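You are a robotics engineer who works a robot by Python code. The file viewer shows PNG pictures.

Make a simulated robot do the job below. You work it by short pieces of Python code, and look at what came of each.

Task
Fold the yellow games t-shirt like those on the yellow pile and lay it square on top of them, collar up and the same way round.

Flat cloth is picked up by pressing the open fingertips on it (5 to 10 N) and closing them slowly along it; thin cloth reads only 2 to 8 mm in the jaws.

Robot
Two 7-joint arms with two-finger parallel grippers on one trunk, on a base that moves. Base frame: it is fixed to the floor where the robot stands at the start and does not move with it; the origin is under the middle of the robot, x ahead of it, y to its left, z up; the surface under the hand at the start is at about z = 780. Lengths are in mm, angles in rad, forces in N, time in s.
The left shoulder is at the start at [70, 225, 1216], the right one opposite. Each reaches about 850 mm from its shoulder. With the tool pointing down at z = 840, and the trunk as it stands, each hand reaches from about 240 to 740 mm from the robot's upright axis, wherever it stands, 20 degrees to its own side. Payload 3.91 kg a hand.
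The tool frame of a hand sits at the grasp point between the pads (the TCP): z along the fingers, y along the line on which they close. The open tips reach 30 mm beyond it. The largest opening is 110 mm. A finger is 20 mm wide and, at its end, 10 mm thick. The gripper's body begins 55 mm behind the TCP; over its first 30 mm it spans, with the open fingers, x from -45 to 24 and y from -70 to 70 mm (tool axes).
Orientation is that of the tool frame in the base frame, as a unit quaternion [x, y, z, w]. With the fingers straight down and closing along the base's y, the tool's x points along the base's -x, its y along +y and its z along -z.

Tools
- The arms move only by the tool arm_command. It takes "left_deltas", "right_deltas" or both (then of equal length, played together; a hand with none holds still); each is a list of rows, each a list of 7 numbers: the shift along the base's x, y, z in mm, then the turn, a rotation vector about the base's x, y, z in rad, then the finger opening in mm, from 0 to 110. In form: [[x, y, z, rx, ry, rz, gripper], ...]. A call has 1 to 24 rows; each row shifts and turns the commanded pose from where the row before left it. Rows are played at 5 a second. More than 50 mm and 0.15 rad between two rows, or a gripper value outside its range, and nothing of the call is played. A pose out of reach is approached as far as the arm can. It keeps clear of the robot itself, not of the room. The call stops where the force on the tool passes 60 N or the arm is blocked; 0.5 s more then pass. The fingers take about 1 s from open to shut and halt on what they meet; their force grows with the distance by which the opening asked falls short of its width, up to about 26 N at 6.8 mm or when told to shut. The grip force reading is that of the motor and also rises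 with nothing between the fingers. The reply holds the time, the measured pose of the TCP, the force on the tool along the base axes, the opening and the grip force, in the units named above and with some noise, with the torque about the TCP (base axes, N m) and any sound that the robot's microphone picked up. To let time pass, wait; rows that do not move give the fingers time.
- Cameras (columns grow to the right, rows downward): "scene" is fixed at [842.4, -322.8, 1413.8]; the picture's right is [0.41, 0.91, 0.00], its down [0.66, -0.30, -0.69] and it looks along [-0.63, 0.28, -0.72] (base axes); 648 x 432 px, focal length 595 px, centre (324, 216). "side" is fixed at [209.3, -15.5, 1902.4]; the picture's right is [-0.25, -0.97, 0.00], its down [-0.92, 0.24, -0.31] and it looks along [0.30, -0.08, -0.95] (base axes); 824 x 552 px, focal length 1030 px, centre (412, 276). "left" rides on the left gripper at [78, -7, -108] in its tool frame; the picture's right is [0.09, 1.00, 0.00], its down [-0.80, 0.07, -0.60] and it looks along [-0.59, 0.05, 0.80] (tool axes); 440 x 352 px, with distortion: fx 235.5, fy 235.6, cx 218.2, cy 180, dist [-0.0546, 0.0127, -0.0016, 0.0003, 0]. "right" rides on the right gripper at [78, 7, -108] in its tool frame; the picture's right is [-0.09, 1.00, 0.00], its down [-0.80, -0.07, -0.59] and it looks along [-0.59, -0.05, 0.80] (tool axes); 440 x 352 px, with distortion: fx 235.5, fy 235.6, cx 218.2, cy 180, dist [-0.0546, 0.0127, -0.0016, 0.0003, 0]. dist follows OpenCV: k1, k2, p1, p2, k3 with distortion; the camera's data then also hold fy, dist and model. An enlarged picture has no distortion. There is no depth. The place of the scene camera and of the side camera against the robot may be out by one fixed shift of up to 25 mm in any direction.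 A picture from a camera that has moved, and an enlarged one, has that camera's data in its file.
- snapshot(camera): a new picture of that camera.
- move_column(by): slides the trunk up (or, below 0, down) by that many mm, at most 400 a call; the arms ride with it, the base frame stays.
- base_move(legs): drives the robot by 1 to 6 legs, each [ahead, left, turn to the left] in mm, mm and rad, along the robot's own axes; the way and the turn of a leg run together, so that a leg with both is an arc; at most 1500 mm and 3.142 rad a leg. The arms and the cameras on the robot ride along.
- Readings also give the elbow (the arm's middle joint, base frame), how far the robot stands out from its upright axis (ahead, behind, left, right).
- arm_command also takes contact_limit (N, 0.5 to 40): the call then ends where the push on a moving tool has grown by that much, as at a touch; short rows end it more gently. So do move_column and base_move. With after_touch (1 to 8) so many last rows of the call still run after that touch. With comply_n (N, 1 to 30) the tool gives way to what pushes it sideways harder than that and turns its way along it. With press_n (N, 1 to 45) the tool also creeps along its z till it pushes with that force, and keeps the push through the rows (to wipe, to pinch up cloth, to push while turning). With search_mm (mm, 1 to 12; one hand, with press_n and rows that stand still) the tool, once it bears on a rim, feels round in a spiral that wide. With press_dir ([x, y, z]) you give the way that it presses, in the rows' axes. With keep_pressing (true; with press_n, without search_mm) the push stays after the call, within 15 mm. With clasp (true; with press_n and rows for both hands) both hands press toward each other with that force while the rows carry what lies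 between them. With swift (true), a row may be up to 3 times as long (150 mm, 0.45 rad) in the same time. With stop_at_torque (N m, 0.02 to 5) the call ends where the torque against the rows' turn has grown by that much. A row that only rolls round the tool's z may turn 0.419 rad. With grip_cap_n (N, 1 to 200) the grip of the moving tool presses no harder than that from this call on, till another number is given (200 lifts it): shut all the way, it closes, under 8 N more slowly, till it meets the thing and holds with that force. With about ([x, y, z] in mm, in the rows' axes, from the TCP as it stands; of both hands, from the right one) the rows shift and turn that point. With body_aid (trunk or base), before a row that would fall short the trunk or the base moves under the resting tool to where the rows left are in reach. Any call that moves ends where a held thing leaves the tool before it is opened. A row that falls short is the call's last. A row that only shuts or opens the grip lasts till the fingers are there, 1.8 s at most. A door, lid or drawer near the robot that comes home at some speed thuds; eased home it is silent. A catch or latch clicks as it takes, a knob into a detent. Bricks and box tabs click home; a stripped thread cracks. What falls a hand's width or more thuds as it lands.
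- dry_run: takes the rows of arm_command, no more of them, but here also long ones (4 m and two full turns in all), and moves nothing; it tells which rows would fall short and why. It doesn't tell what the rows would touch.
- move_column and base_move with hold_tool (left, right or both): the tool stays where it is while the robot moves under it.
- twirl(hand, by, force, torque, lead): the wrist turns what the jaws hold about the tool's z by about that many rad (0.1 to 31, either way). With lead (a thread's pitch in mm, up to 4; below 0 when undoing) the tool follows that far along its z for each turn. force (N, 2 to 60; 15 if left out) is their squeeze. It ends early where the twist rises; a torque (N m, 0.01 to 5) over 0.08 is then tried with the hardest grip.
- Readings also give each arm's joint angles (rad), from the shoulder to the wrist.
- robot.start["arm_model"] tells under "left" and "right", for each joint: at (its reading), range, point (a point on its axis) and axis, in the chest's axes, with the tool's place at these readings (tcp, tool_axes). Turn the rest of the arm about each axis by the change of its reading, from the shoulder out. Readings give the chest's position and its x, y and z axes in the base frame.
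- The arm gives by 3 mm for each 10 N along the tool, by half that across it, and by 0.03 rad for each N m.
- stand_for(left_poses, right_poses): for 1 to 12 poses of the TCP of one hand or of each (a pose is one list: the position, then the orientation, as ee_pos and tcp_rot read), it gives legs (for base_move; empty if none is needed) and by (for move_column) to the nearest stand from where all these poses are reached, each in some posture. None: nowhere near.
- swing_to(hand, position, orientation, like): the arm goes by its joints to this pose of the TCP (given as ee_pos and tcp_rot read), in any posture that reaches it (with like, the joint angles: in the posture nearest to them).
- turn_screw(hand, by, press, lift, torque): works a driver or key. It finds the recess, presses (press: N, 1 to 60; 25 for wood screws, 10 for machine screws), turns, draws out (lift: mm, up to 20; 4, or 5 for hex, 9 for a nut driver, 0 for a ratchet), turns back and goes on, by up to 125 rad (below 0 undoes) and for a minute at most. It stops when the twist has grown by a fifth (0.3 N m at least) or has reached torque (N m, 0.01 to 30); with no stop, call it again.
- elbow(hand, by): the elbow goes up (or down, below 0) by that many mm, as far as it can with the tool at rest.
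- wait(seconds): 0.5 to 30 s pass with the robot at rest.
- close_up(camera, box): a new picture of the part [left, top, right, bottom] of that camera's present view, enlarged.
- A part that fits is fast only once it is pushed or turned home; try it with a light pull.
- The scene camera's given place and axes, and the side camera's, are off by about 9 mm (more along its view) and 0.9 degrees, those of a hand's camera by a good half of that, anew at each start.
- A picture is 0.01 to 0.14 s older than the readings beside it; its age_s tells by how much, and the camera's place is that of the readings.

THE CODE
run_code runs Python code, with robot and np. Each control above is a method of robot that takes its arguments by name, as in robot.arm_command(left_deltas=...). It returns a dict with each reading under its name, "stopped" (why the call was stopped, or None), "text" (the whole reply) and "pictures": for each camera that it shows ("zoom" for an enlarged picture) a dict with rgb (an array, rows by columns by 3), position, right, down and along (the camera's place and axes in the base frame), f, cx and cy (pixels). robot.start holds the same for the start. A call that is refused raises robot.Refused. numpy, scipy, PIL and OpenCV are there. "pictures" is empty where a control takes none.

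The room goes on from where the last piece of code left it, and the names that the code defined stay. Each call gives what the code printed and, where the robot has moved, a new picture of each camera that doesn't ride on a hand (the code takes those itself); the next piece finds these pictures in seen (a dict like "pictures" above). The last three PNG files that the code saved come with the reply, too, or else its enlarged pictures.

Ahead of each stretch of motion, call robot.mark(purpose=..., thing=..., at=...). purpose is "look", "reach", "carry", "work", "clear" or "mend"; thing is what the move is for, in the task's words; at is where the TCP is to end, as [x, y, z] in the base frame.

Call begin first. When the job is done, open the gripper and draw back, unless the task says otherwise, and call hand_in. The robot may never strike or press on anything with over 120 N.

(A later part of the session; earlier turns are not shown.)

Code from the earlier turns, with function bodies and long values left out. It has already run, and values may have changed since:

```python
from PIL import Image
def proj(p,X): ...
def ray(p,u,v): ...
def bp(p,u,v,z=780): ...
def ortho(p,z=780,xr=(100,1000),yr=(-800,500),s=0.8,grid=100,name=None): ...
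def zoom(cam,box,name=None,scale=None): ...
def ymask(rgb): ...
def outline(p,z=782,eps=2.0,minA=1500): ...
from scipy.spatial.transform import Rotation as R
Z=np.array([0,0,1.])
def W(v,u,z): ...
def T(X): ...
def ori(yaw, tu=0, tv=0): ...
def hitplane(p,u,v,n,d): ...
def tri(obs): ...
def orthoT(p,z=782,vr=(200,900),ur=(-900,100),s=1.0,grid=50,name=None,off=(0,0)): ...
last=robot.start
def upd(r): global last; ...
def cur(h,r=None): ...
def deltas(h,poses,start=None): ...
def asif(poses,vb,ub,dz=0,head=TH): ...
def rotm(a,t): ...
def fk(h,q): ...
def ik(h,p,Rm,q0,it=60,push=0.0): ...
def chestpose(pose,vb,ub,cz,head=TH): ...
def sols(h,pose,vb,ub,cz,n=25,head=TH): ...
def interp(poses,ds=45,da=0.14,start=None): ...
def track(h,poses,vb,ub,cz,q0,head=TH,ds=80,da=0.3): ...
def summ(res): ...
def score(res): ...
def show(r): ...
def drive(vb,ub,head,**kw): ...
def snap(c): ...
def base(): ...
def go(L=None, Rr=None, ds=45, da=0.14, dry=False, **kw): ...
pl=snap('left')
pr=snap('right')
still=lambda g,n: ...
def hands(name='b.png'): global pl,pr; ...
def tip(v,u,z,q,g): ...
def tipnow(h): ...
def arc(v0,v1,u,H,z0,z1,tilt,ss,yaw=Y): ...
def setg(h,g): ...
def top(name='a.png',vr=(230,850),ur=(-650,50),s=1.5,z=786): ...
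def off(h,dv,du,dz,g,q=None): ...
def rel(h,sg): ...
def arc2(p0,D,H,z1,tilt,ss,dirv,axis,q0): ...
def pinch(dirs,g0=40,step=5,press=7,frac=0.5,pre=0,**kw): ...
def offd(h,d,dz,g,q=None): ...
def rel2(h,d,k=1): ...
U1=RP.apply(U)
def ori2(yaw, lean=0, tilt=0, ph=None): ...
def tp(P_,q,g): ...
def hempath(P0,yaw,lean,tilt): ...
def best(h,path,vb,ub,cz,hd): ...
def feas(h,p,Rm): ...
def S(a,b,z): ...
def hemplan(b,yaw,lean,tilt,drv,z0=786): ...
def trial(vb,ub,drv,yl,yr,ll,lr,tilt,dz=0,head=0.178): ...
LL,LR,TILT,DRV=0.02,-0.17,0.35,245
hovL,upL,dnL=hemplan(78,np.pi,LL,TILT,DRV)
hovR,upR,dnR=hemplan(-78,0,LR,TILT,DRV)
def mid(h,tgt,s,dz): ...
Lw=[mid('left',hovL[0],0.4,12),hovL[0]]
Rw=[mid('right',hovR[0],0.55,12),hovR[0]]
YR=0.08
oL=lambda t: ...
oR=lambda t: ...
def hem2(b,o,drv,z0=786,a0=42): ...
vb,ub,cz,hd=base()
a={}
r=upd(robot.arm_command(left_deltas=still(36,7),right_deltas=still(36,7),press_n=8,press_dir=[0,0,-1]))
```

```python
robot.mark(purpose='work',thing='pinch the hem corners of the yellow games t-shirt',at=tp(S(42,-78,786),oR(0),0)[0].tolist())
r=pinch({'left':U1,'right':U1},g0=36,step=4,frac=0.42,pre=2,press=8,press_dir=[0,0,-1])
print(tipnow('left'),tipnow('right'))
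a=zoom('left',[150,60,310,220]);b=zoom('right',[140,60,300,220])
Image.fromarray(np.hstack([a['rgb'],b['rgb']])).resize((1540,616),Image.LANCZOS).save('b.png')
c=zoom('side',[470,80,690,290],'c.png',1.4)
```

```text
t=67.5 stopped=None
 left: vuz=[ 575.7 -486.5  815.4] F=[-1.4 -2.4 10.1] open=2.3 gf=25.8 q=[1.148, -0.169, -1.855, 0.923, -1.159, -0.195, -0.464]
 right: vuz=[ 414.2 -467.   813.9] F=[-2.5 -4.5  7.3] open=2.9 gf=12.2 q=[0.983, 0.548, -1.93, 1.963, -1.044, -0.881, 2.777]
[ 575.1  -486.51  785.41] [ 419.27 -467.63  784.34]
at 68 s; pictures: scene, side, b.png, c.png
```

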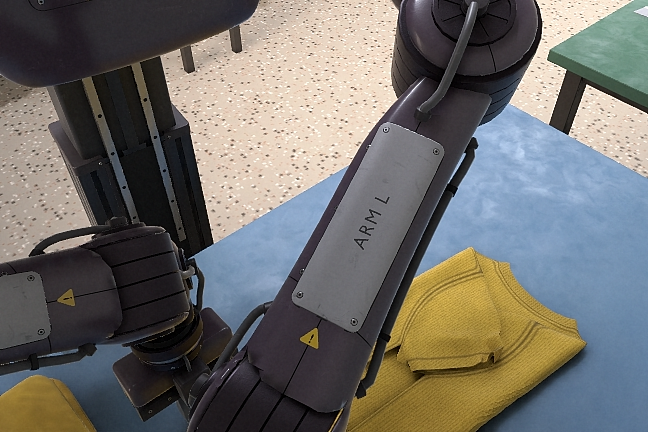

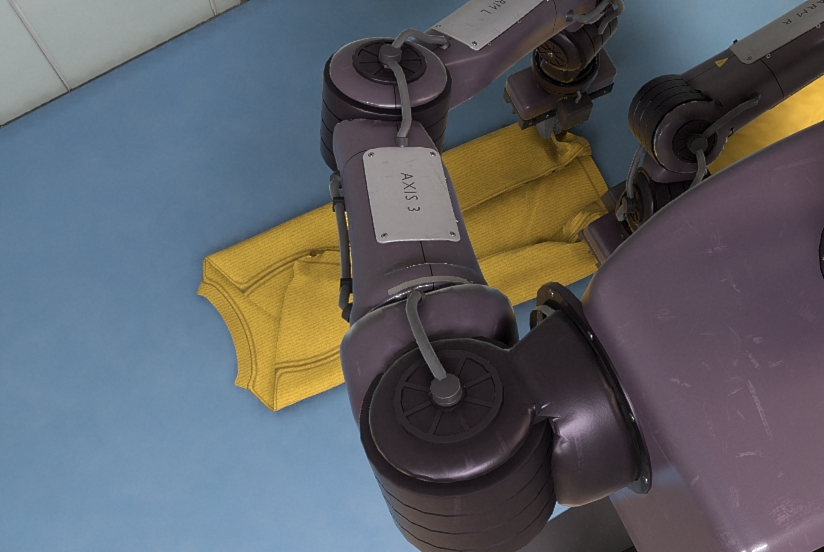

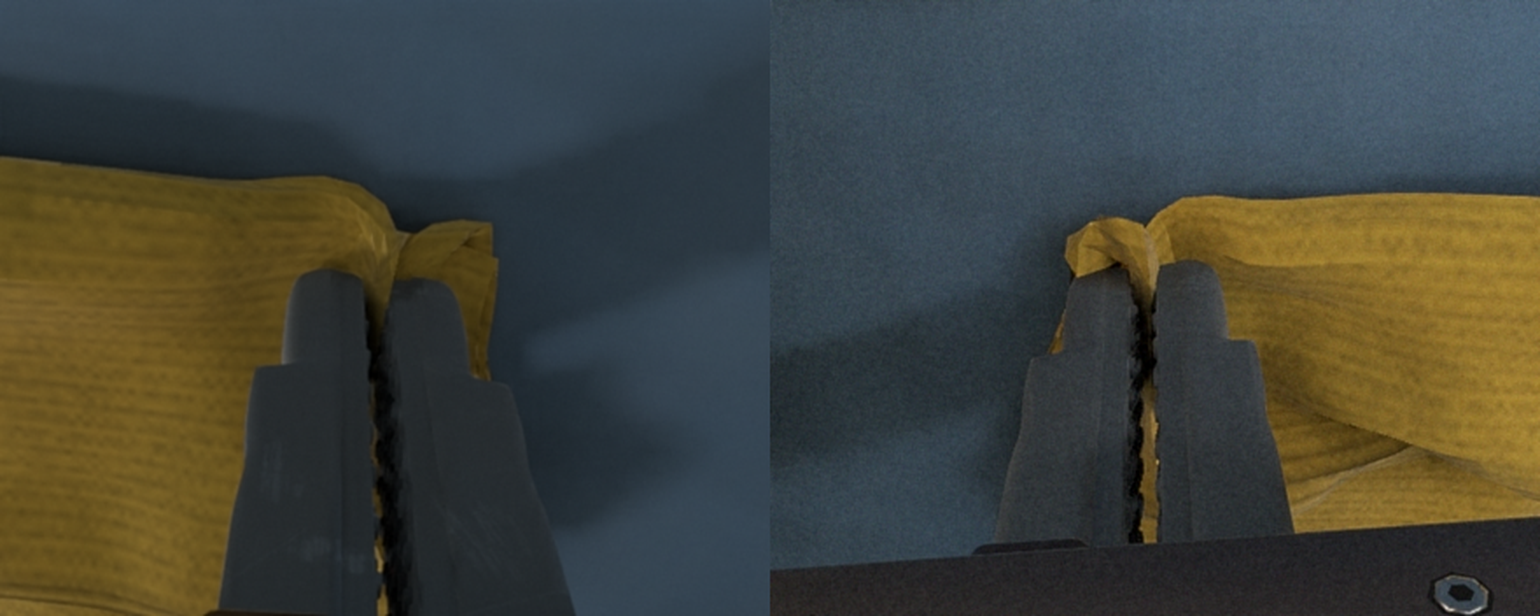

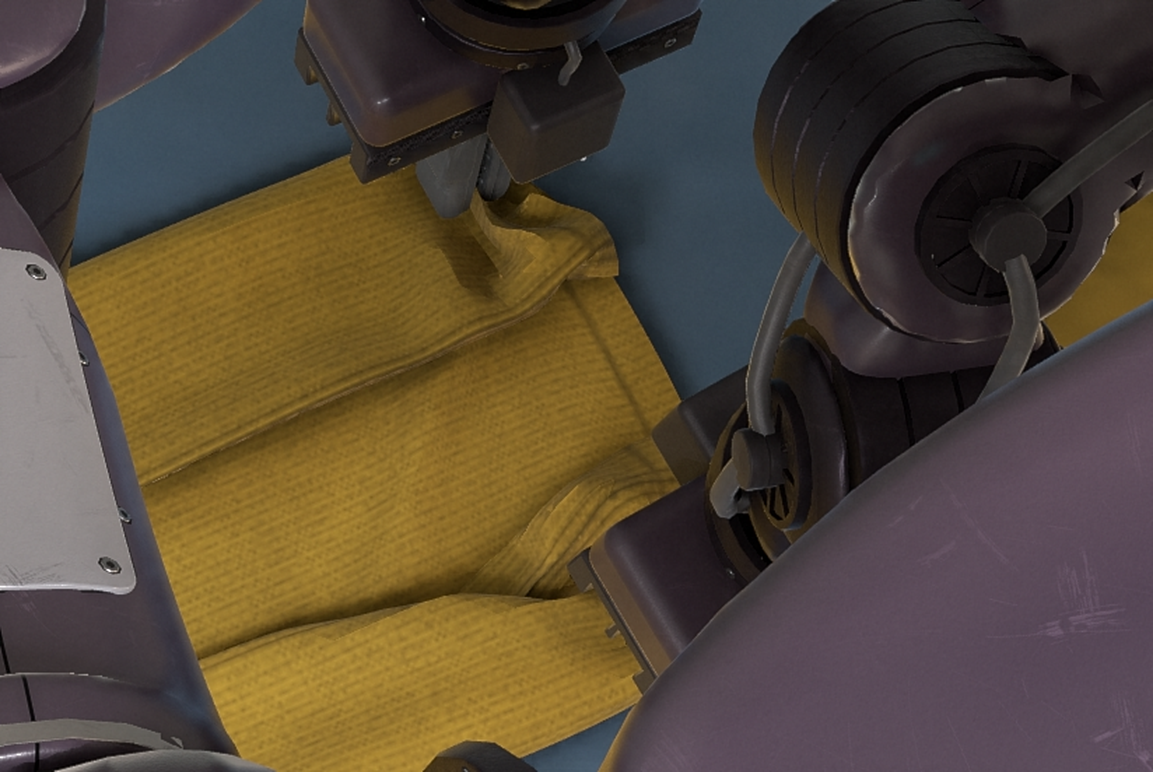

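```python
setg('left',0);setg('right',0)
upL,dnL=hem2(79,oL,DRV,a0=40);upR,dnR=hem2(-78,oR,DRV,a0=40)
robot.mark(purpose='work',thing='fold the hem of the yellow games t-shirt up to the shoulders',at=dnR[3][0].tolist())
r=go(L=upL[:3],Rr=upR[:3],ds=25);hands()
c=zoom('side',[430,60,690,300],'c.png',1.4)
```

```text
t=72.1 stopped=None
 left: vuz=[ 581.9 -444.   889.5] F=[-1.3 -0.6  0.1] open=2.3 gf=25.9 q=[1.262, 0.117, -1.728, 1.353, -1.243, -0.216, -0.353]
 right: vuz=[ 419.5 -429.1  890.3] F=[-1.  -1.5 -2.2] open=2.9 gf=11.8 q=[-0.182, 0.372, -0.798, 2.145, -0.424, -1.717, 1.189]
at 72 s; pictures: scene, side, b.png, c.png
```

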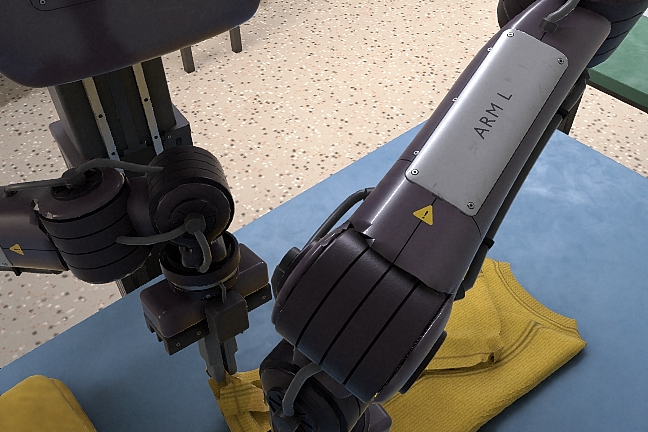

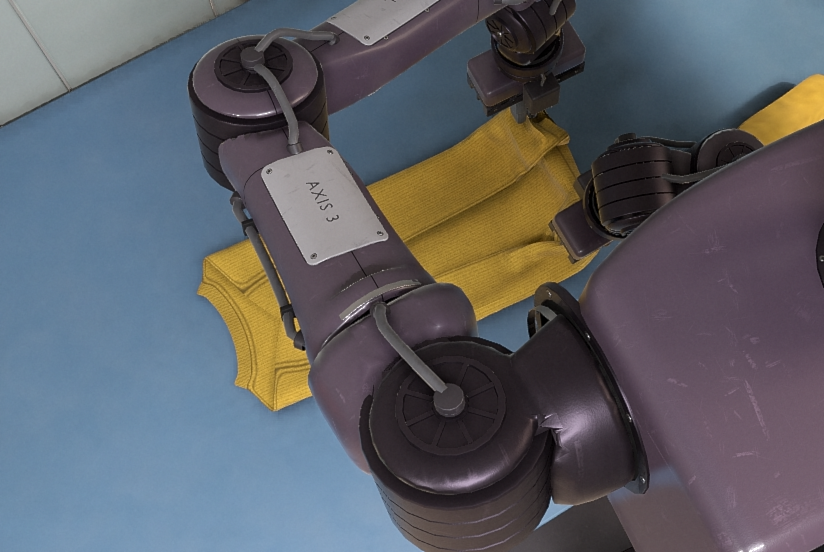

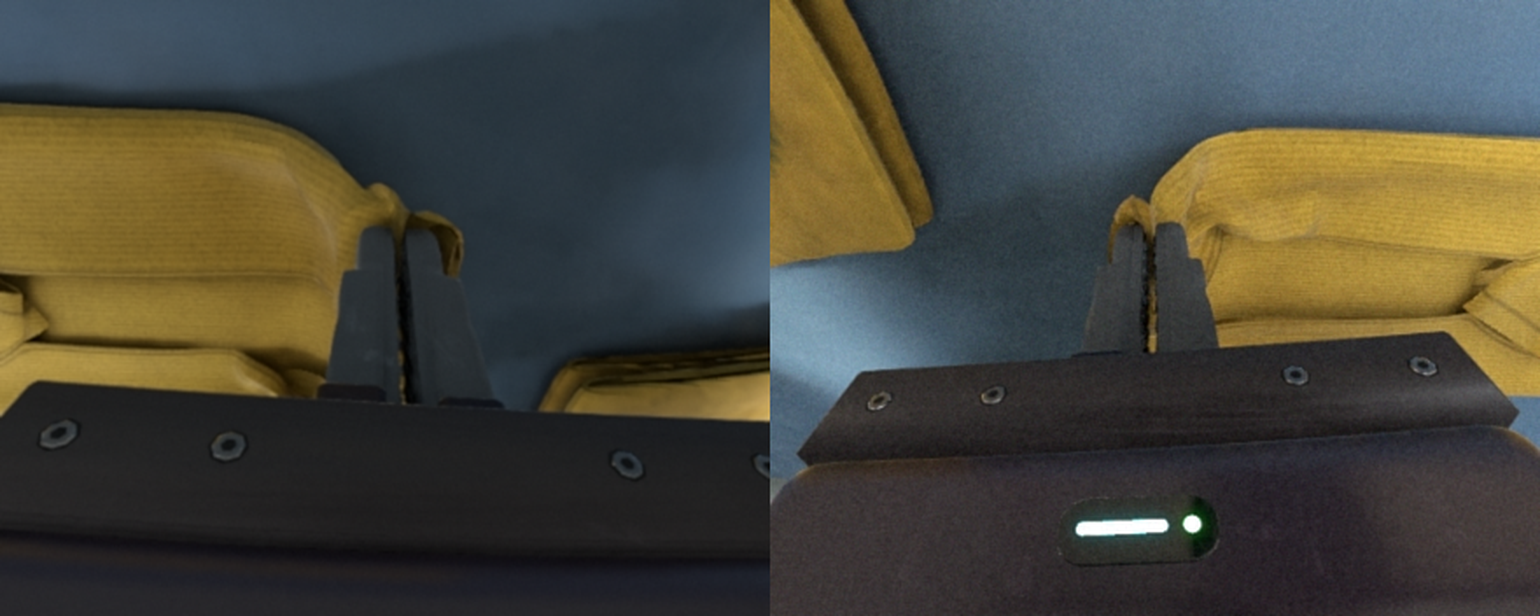

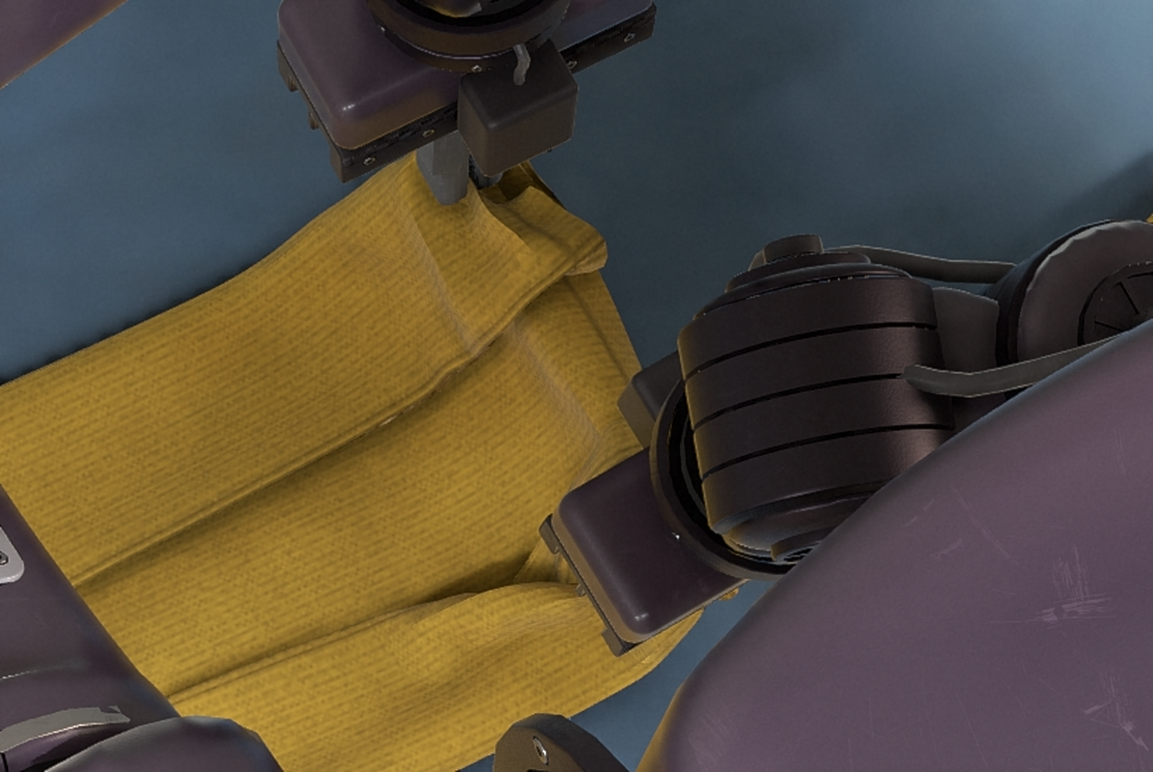

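```python
print(last['right_elbow'],last['left_elbow'])
setg('left',0);setg('right',0)
vb,ub,cz,hd=base();a={}
for h,up,dn in(('left',upL,dnL),('right',upR,dnR)):
    B2=T(W(vb,ub,0)+U1*DRV)
    a[h+'_deltas']=deltas(h,up[3:]+asif(dn,B2[0],B2[1],0,hd))
r=robot.dry_run(**a);print(r['text'],B2)
if 'every row' in r['text']:
    r=go(L=upL[3:],Rr=upR[3:],ds=25)
    r=drive(B2[0],B2[1],hd);show(r);print(base(),r['right_elbow']);hands()
```

```text
[336.0, -604.0, 1039.0] [556.0, 5.0, 1227.0]
every row is in reach [ 180.47 -106.81    0.  ]
t=73.2 stopped=None
 left: vuz=[ 582.3 -430.9  921.2] F=[-1.9 -0.5  0.5] open=2.3 gf=26.1 q=[1.295, 0.227, -1.672, 1.494, -1.258, -0.195, -0.339]
 right: vuz=[ 419.7 -413.6  920. ] F=[-1.  -1.2 -0.1] open=2.9 gf=11.6 q=[-0.12, 0.307, -0.866, 2.164, -0.421, -1.874, 1.211]
t=75.5 stopped=None
 left: vuz=[ 607.8 -185.4  921.1] F=[-1.7 -0.4  0.5] open=2.3 gf=25.7 q=[1.293, 0.232, -1.67, 1.501, -1.251, -0.197, -0.34]
 right: vuz=[ 445.8 -168.2  920.6] F=[-0.8 -1.4 -0.6] open=2.9 gf=12.1 q=[-0.122, 0.305, -0.864, 2.164, -0.419, -1.876, 1.21]
(np.float64(184.26812702246426), np.float64(-105.8657043788638), 1321.4, 0.171) [304.0, -340.0, 1031.0]
at 76 s; pictures: scene, side, b.png
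```

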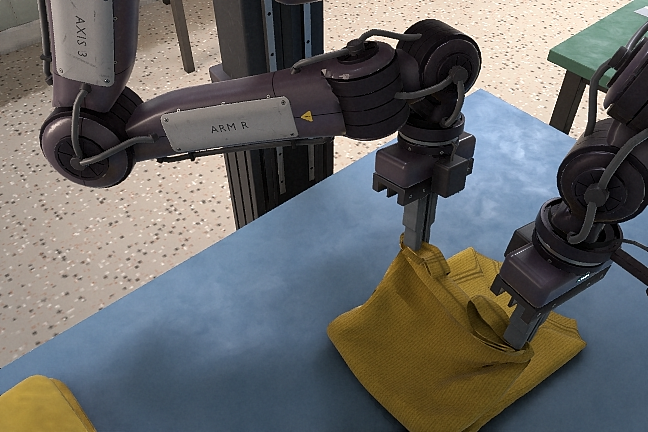

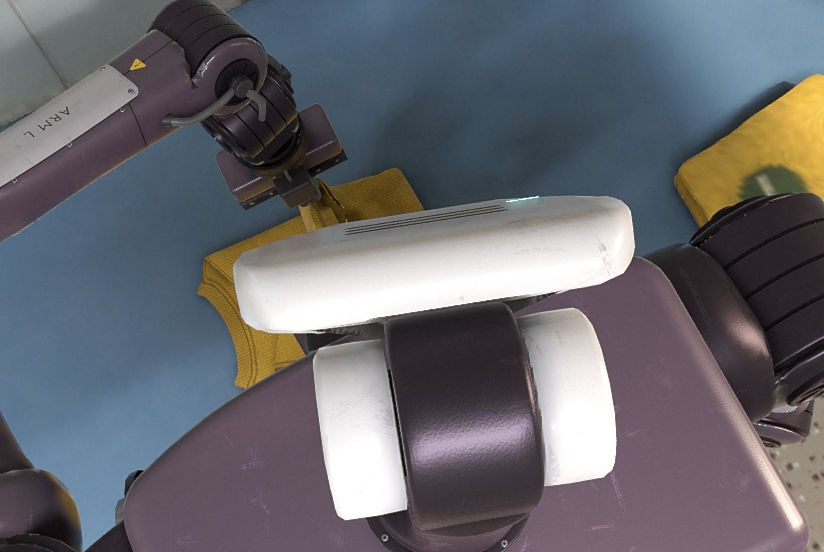

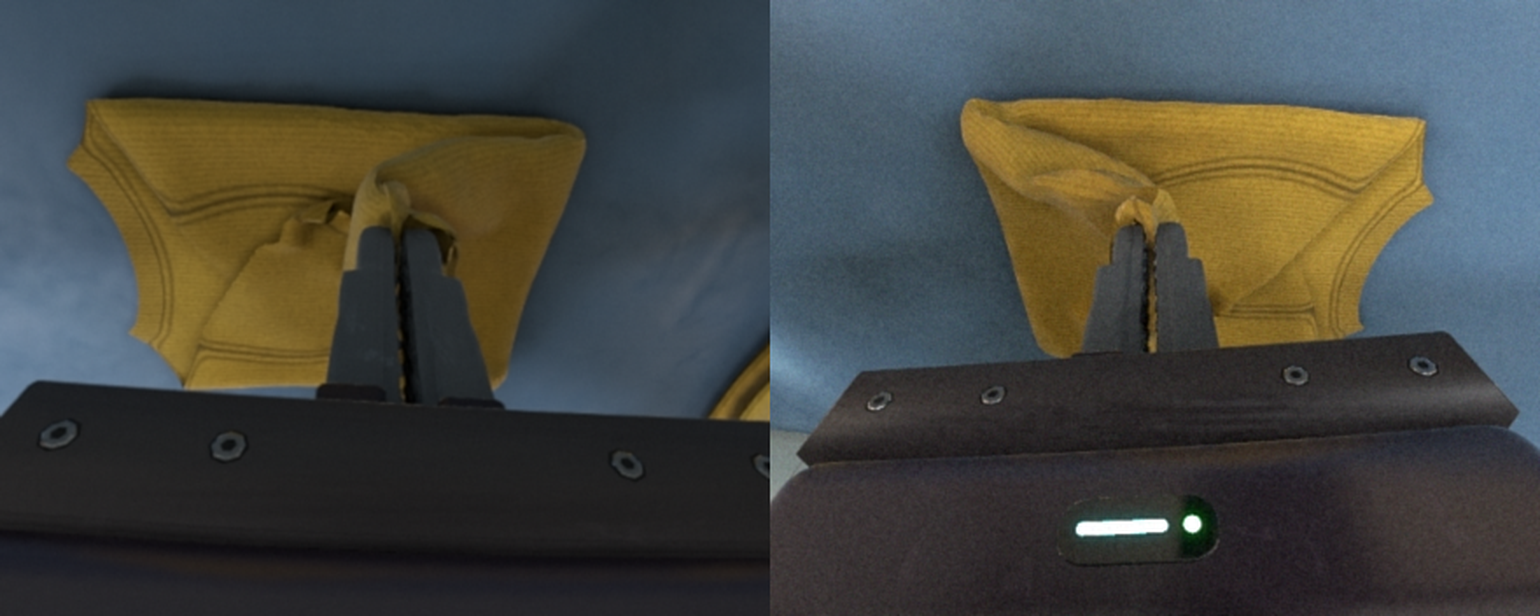

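```python
c=zoom('scene',[310,210,610,432],'c.png',1.8)
a=orthoT(pl,790,(380,700),(-360,20),2,grid=20);b=orthoT(pr,790,(380,700),(-360,20),2,grid=20)
Image.fromarray(np.hstack([a,b])).save('a.png')
print(tipnow('left'),tipnow('right'),T(dnL[0][0]),T(dnR[0][0]))
```

```text
[ 606.79 -189.65  891.42] [ 450.43 -172.85  891.34] [ 607.71 -187.03  920.7 ] [ 445.92 -170.03  920.28]
at 76 s; pictures: c.png, a.png
```

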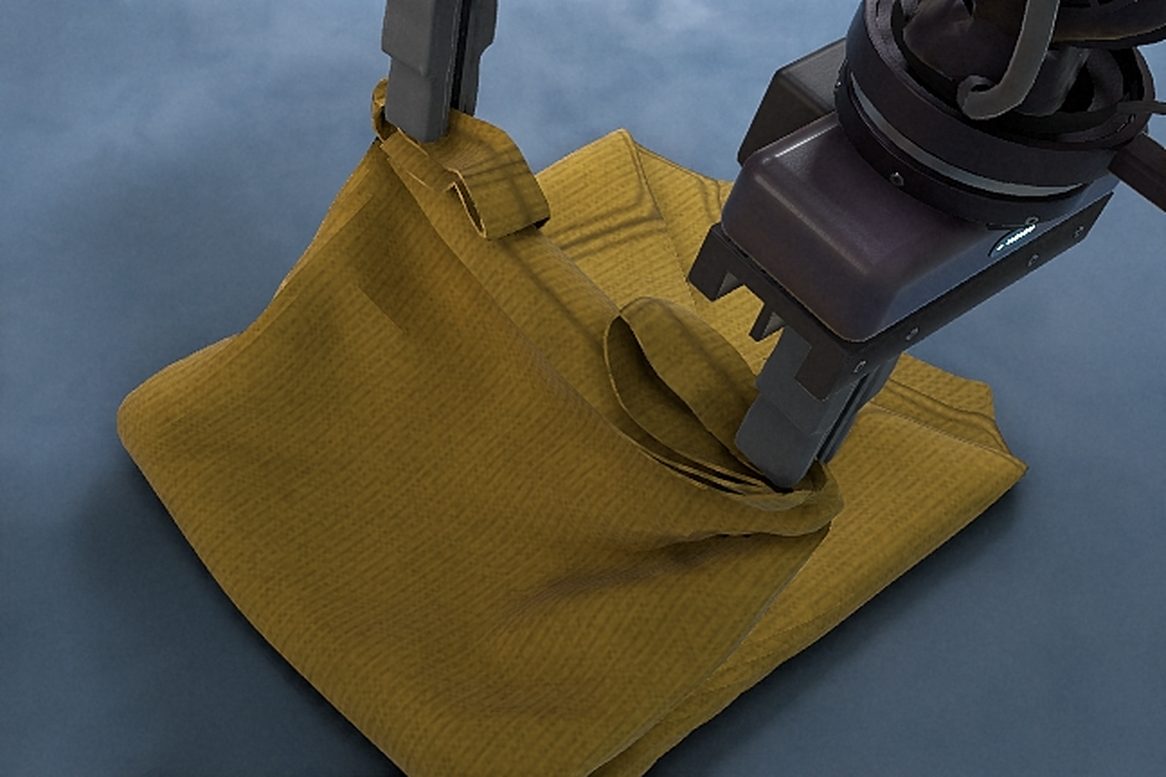

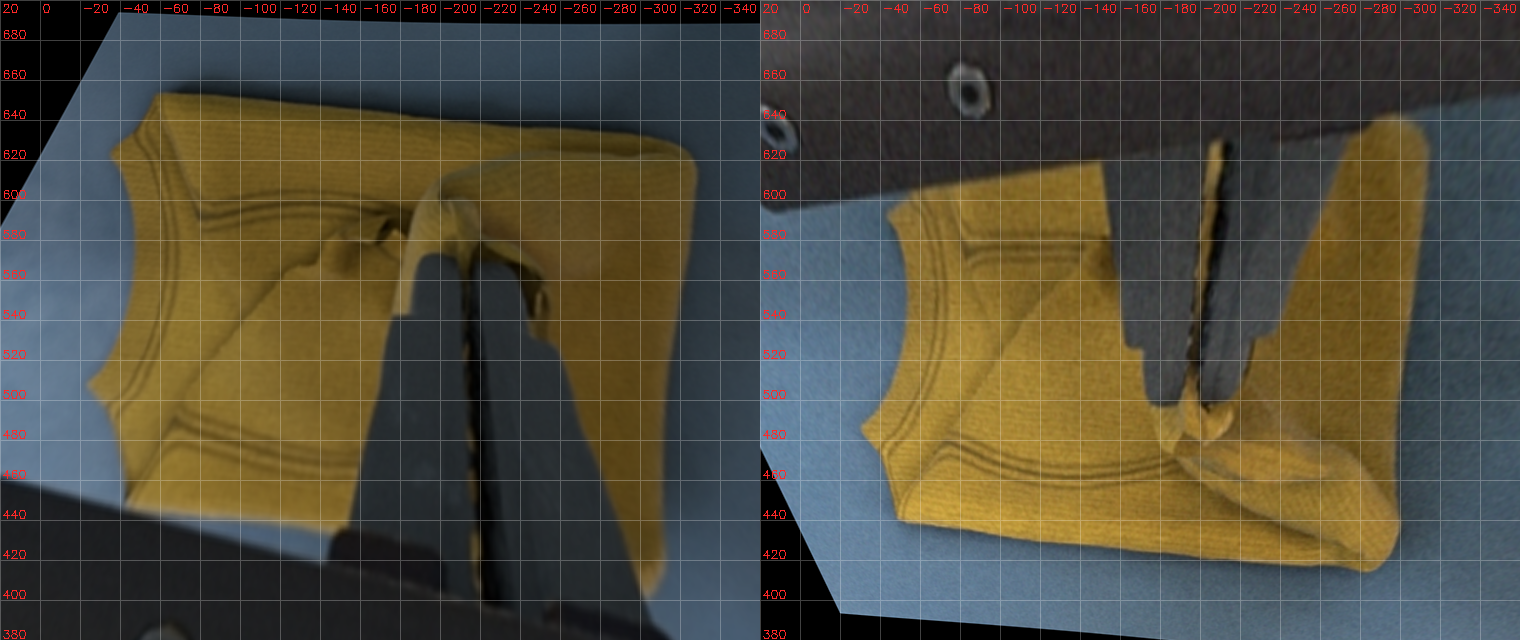

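```python
setg('left',0);setg('right',0)
_,dnL=hem2(83,oL,DRV,a0=40);_,dnR=hem2(-78,oR,DRV,a0=40)
r=go(L=dnL[1:4],Rr=dnR[1:4],ds=25);hands()
c=zoom('scene',[310,210,610,432],'c.png',1.8)
a=orthoT(pl,795,(380,700),(-360,20),2,grid=20);b=orthoT(pr,795,(380,700),(-360,20),2,grid=20)
Image.fromarray(np.hstack([a,b])).save('a.png')
print(tipnow('left'),tipnow('right'))
```

```text
t=77.9 stopped=None
 left: vuz=[622.4 -84.4 840.6] F=[-1.9 -0.9 -0.2] open=2.3 gf=26.1 q=[1.114, 0.616, -1.717, 1.56, -0.883, -0.122, -0.747]
 right: vuz=[456.3 -67.3 840.2] F=[-0.3 -0.9  0.6] open=2.9 gf=12.2 q=[0.18, 0.007, -1.21, 1.555, -0.389, -1.89, 1.452]
[620.72 -94.56 812.44] [460.2  -77.88 812.41]
at 78 s; pictures: scene, side, b.png, c.png, a.png
```

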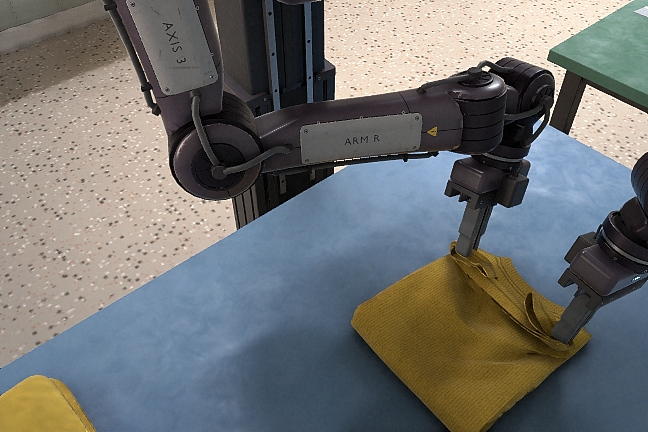

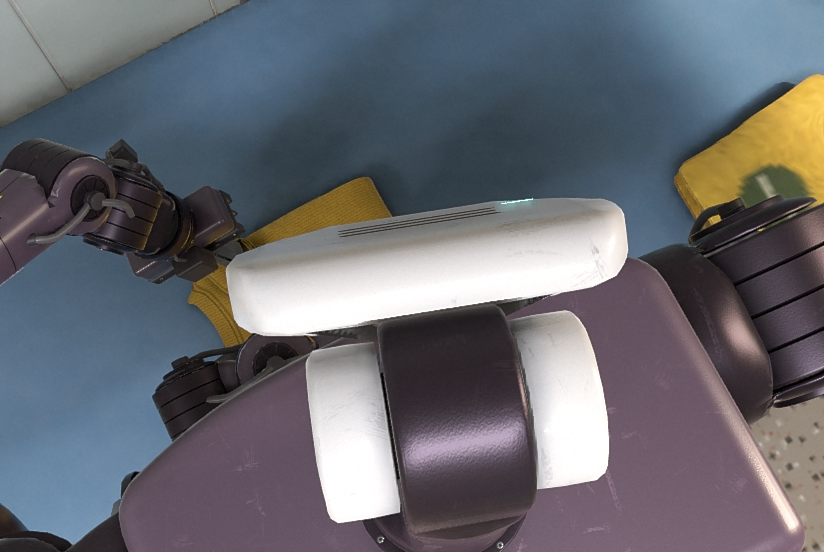

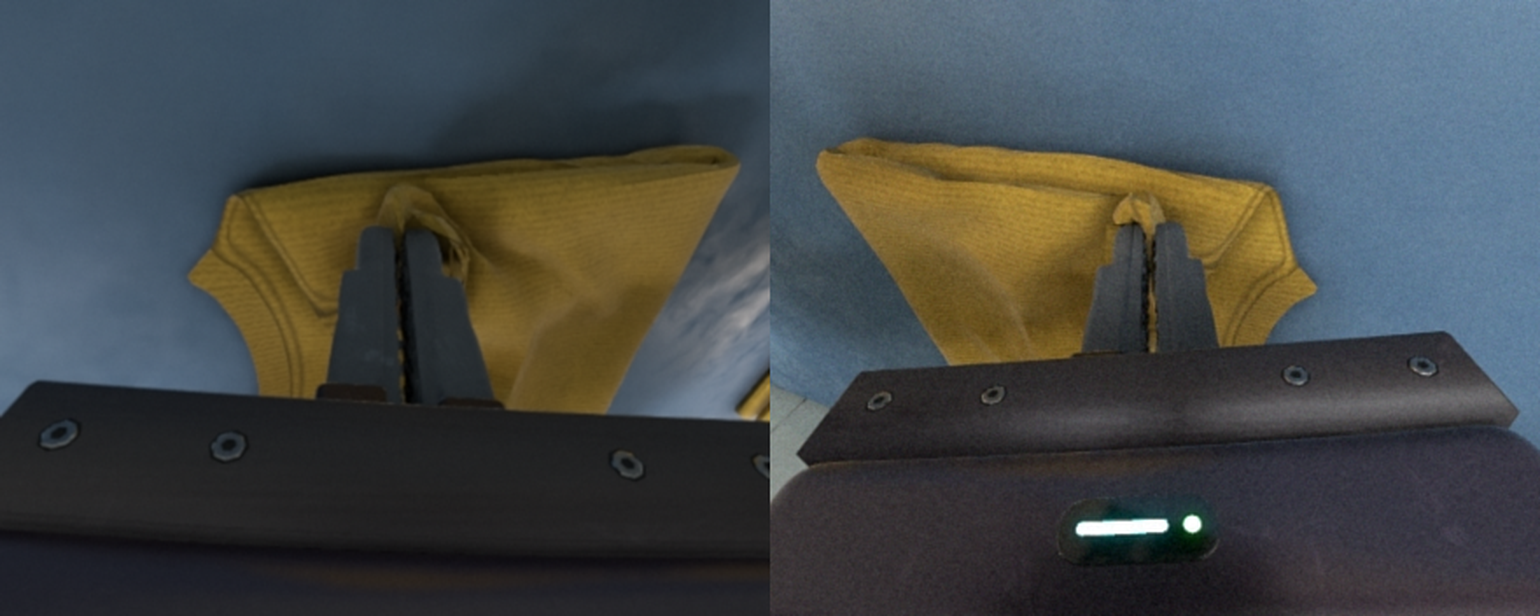

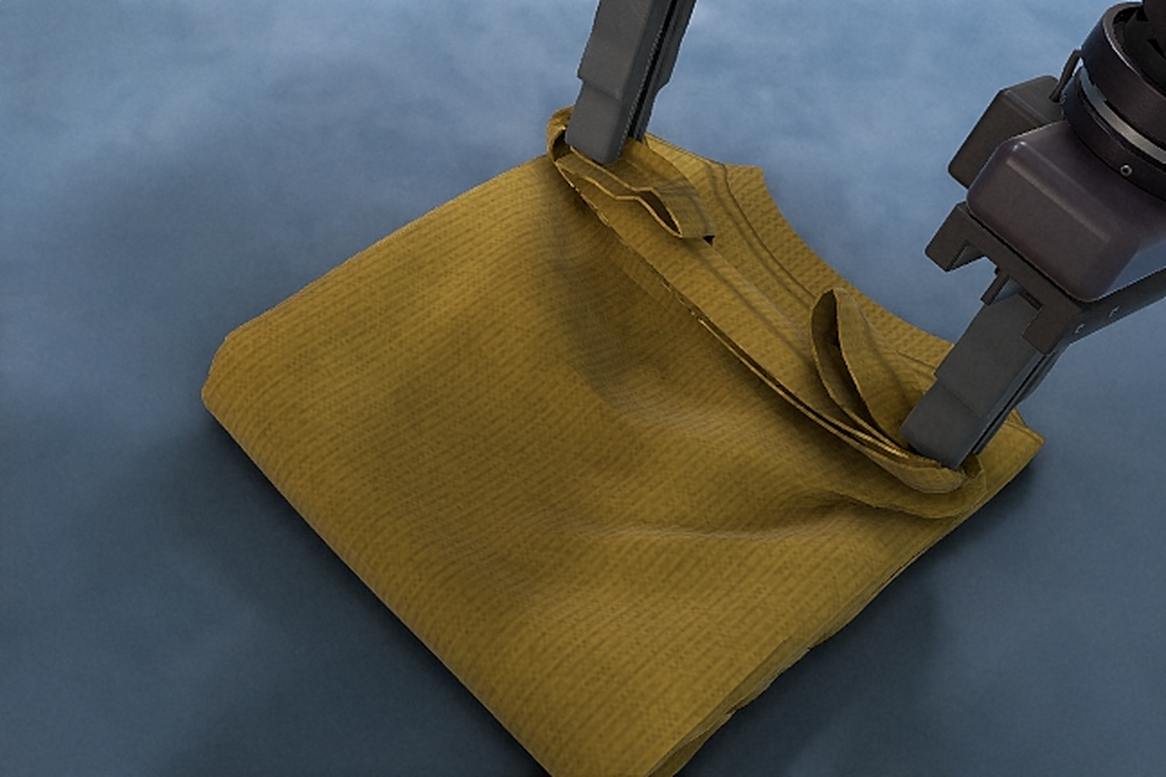

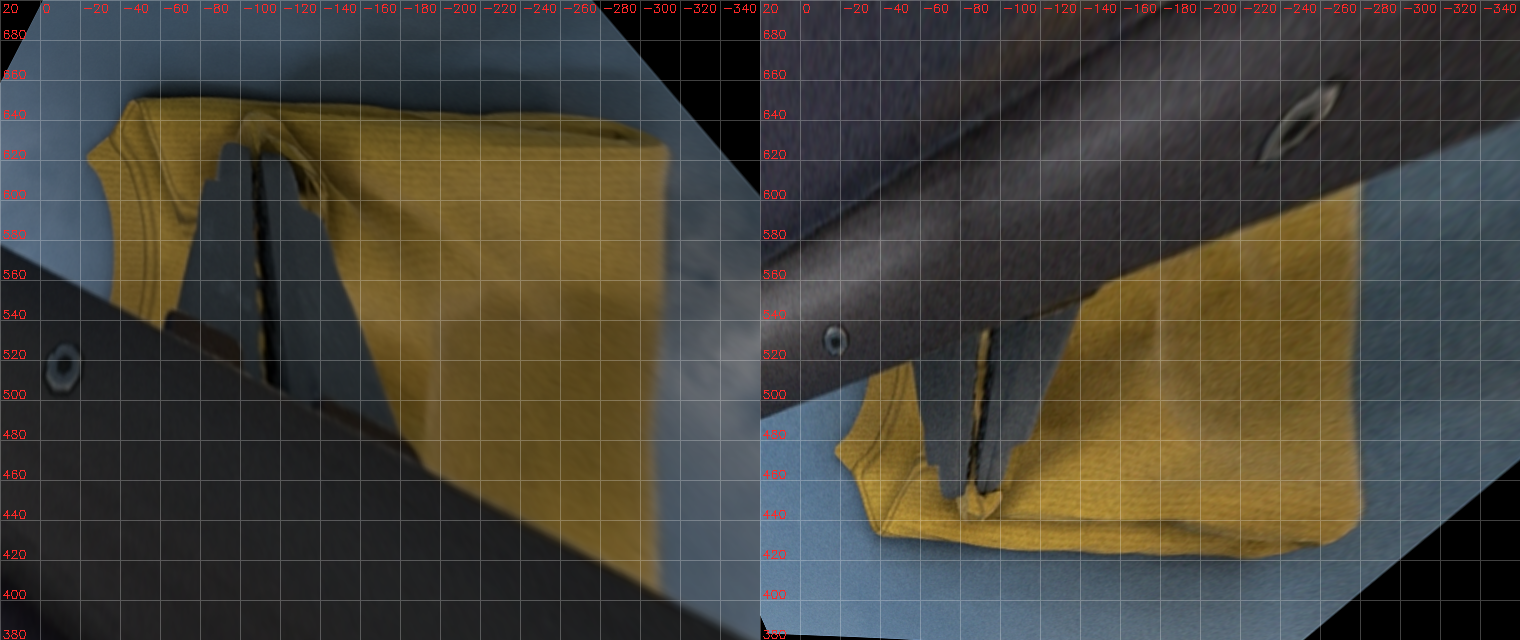

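```python
pc=snap('scene');ps=snap('side')
a=orthoT(pc,792,(380,700),(-360,20),2,grid=20);b=orthoT(ps,792,(380,700),(-360,20),2,grid=20,off=(7,-5))
Image.fromarray(np.hstack([a,b])).save('a.png')
b=orthoT(ps,812,(200,520),(-860,-520),2.5,grid=20,off=(7,-5),name='b.png')
```

```text
at 78 s; pictures: a.png, b.png
```

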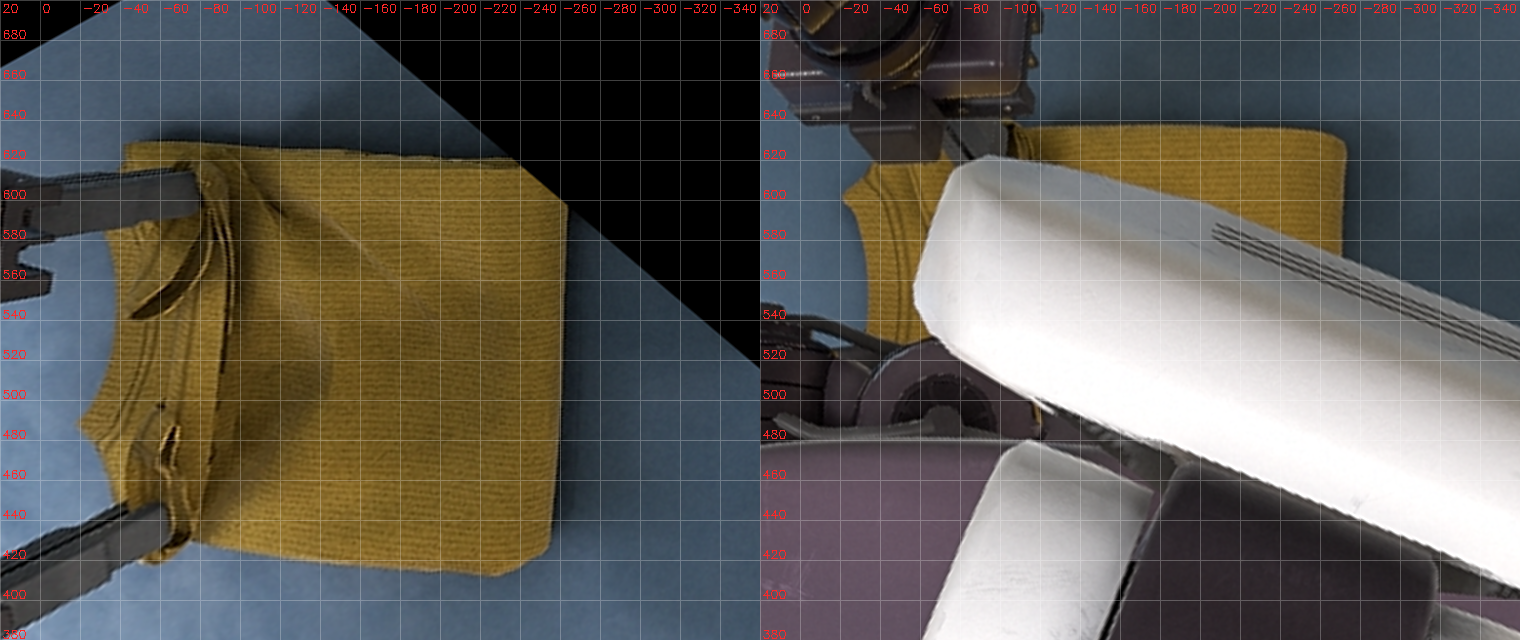

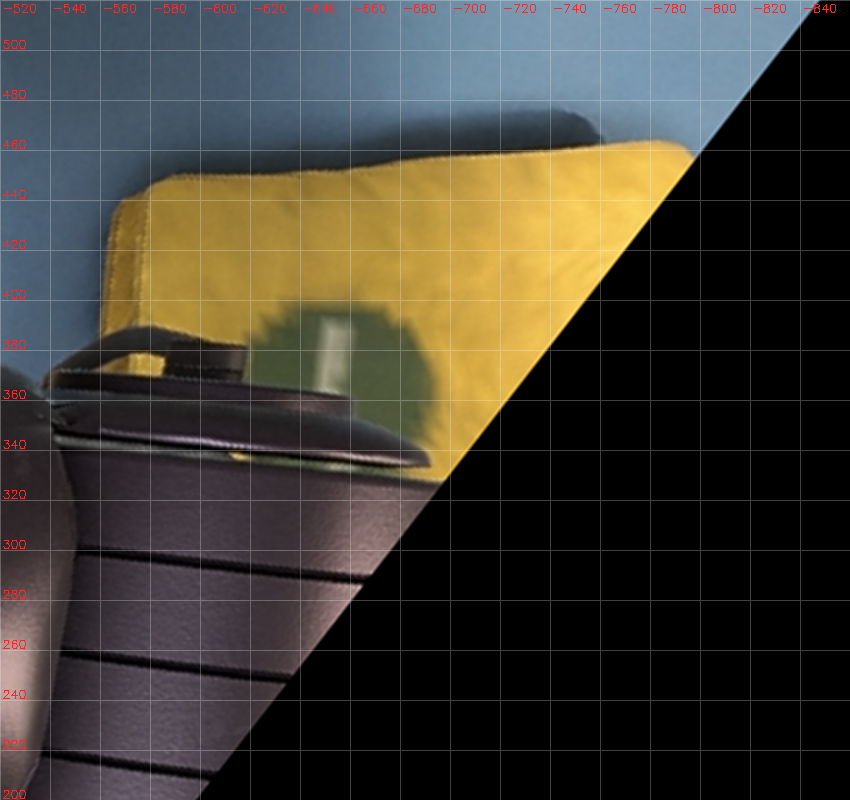

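```python
setg('left',0);setg('right',0)
def rel3(h,d,o):
    return [offd(h,d*3,-2,0),offd(h,d*6,-3,14),offd(h,d*8,-3,14),offd(h,d*10,-3,14),offd(h,d*18,-1,14),offd(h,d*28,3,14),offd(h,d*36,14,16),offd(h,d*36,36,24,o(TILT*0.8)),offd(h,d*26,58,32,o(TILT*0.55))]
Lw=rel3('left',U1,oL);Rw=rel3('right',U1,oR)
r=go(L=Lw,Rr=Rw,dry=True)
if 'every row' in r['text']:
    robot.mark(purpose='clear',thing='let go of the hem of the yellow games t-shirt',at=Rw[-1][0].tolist())
    r=go(L=Lw,Rr=Rw);hands()
    c=zoom('scene',[330,210,610,432],'c.png',1.8)
```

```text
dry 9 every row is in reach
t=80.9 stopped=None
 left: vuz=[625.5 -58.5 898.5] F=[-0.7 -0.6 -0.6] open=32.5 gf=0.0 q=[1.246, 0.641, -1.684, 1.693, -1.134, -0.182, -0.574]
 right: vuz=[459.5 -42.3 897.5] F=[-1.   0.1 -0.8] open=32.2 gf=0.0 q=[0.129, -0.014, -1.14, 1.731, -0.375, -1.922, 1.389]
at 81 s; pictures: scene, side, b.png, c.png
```

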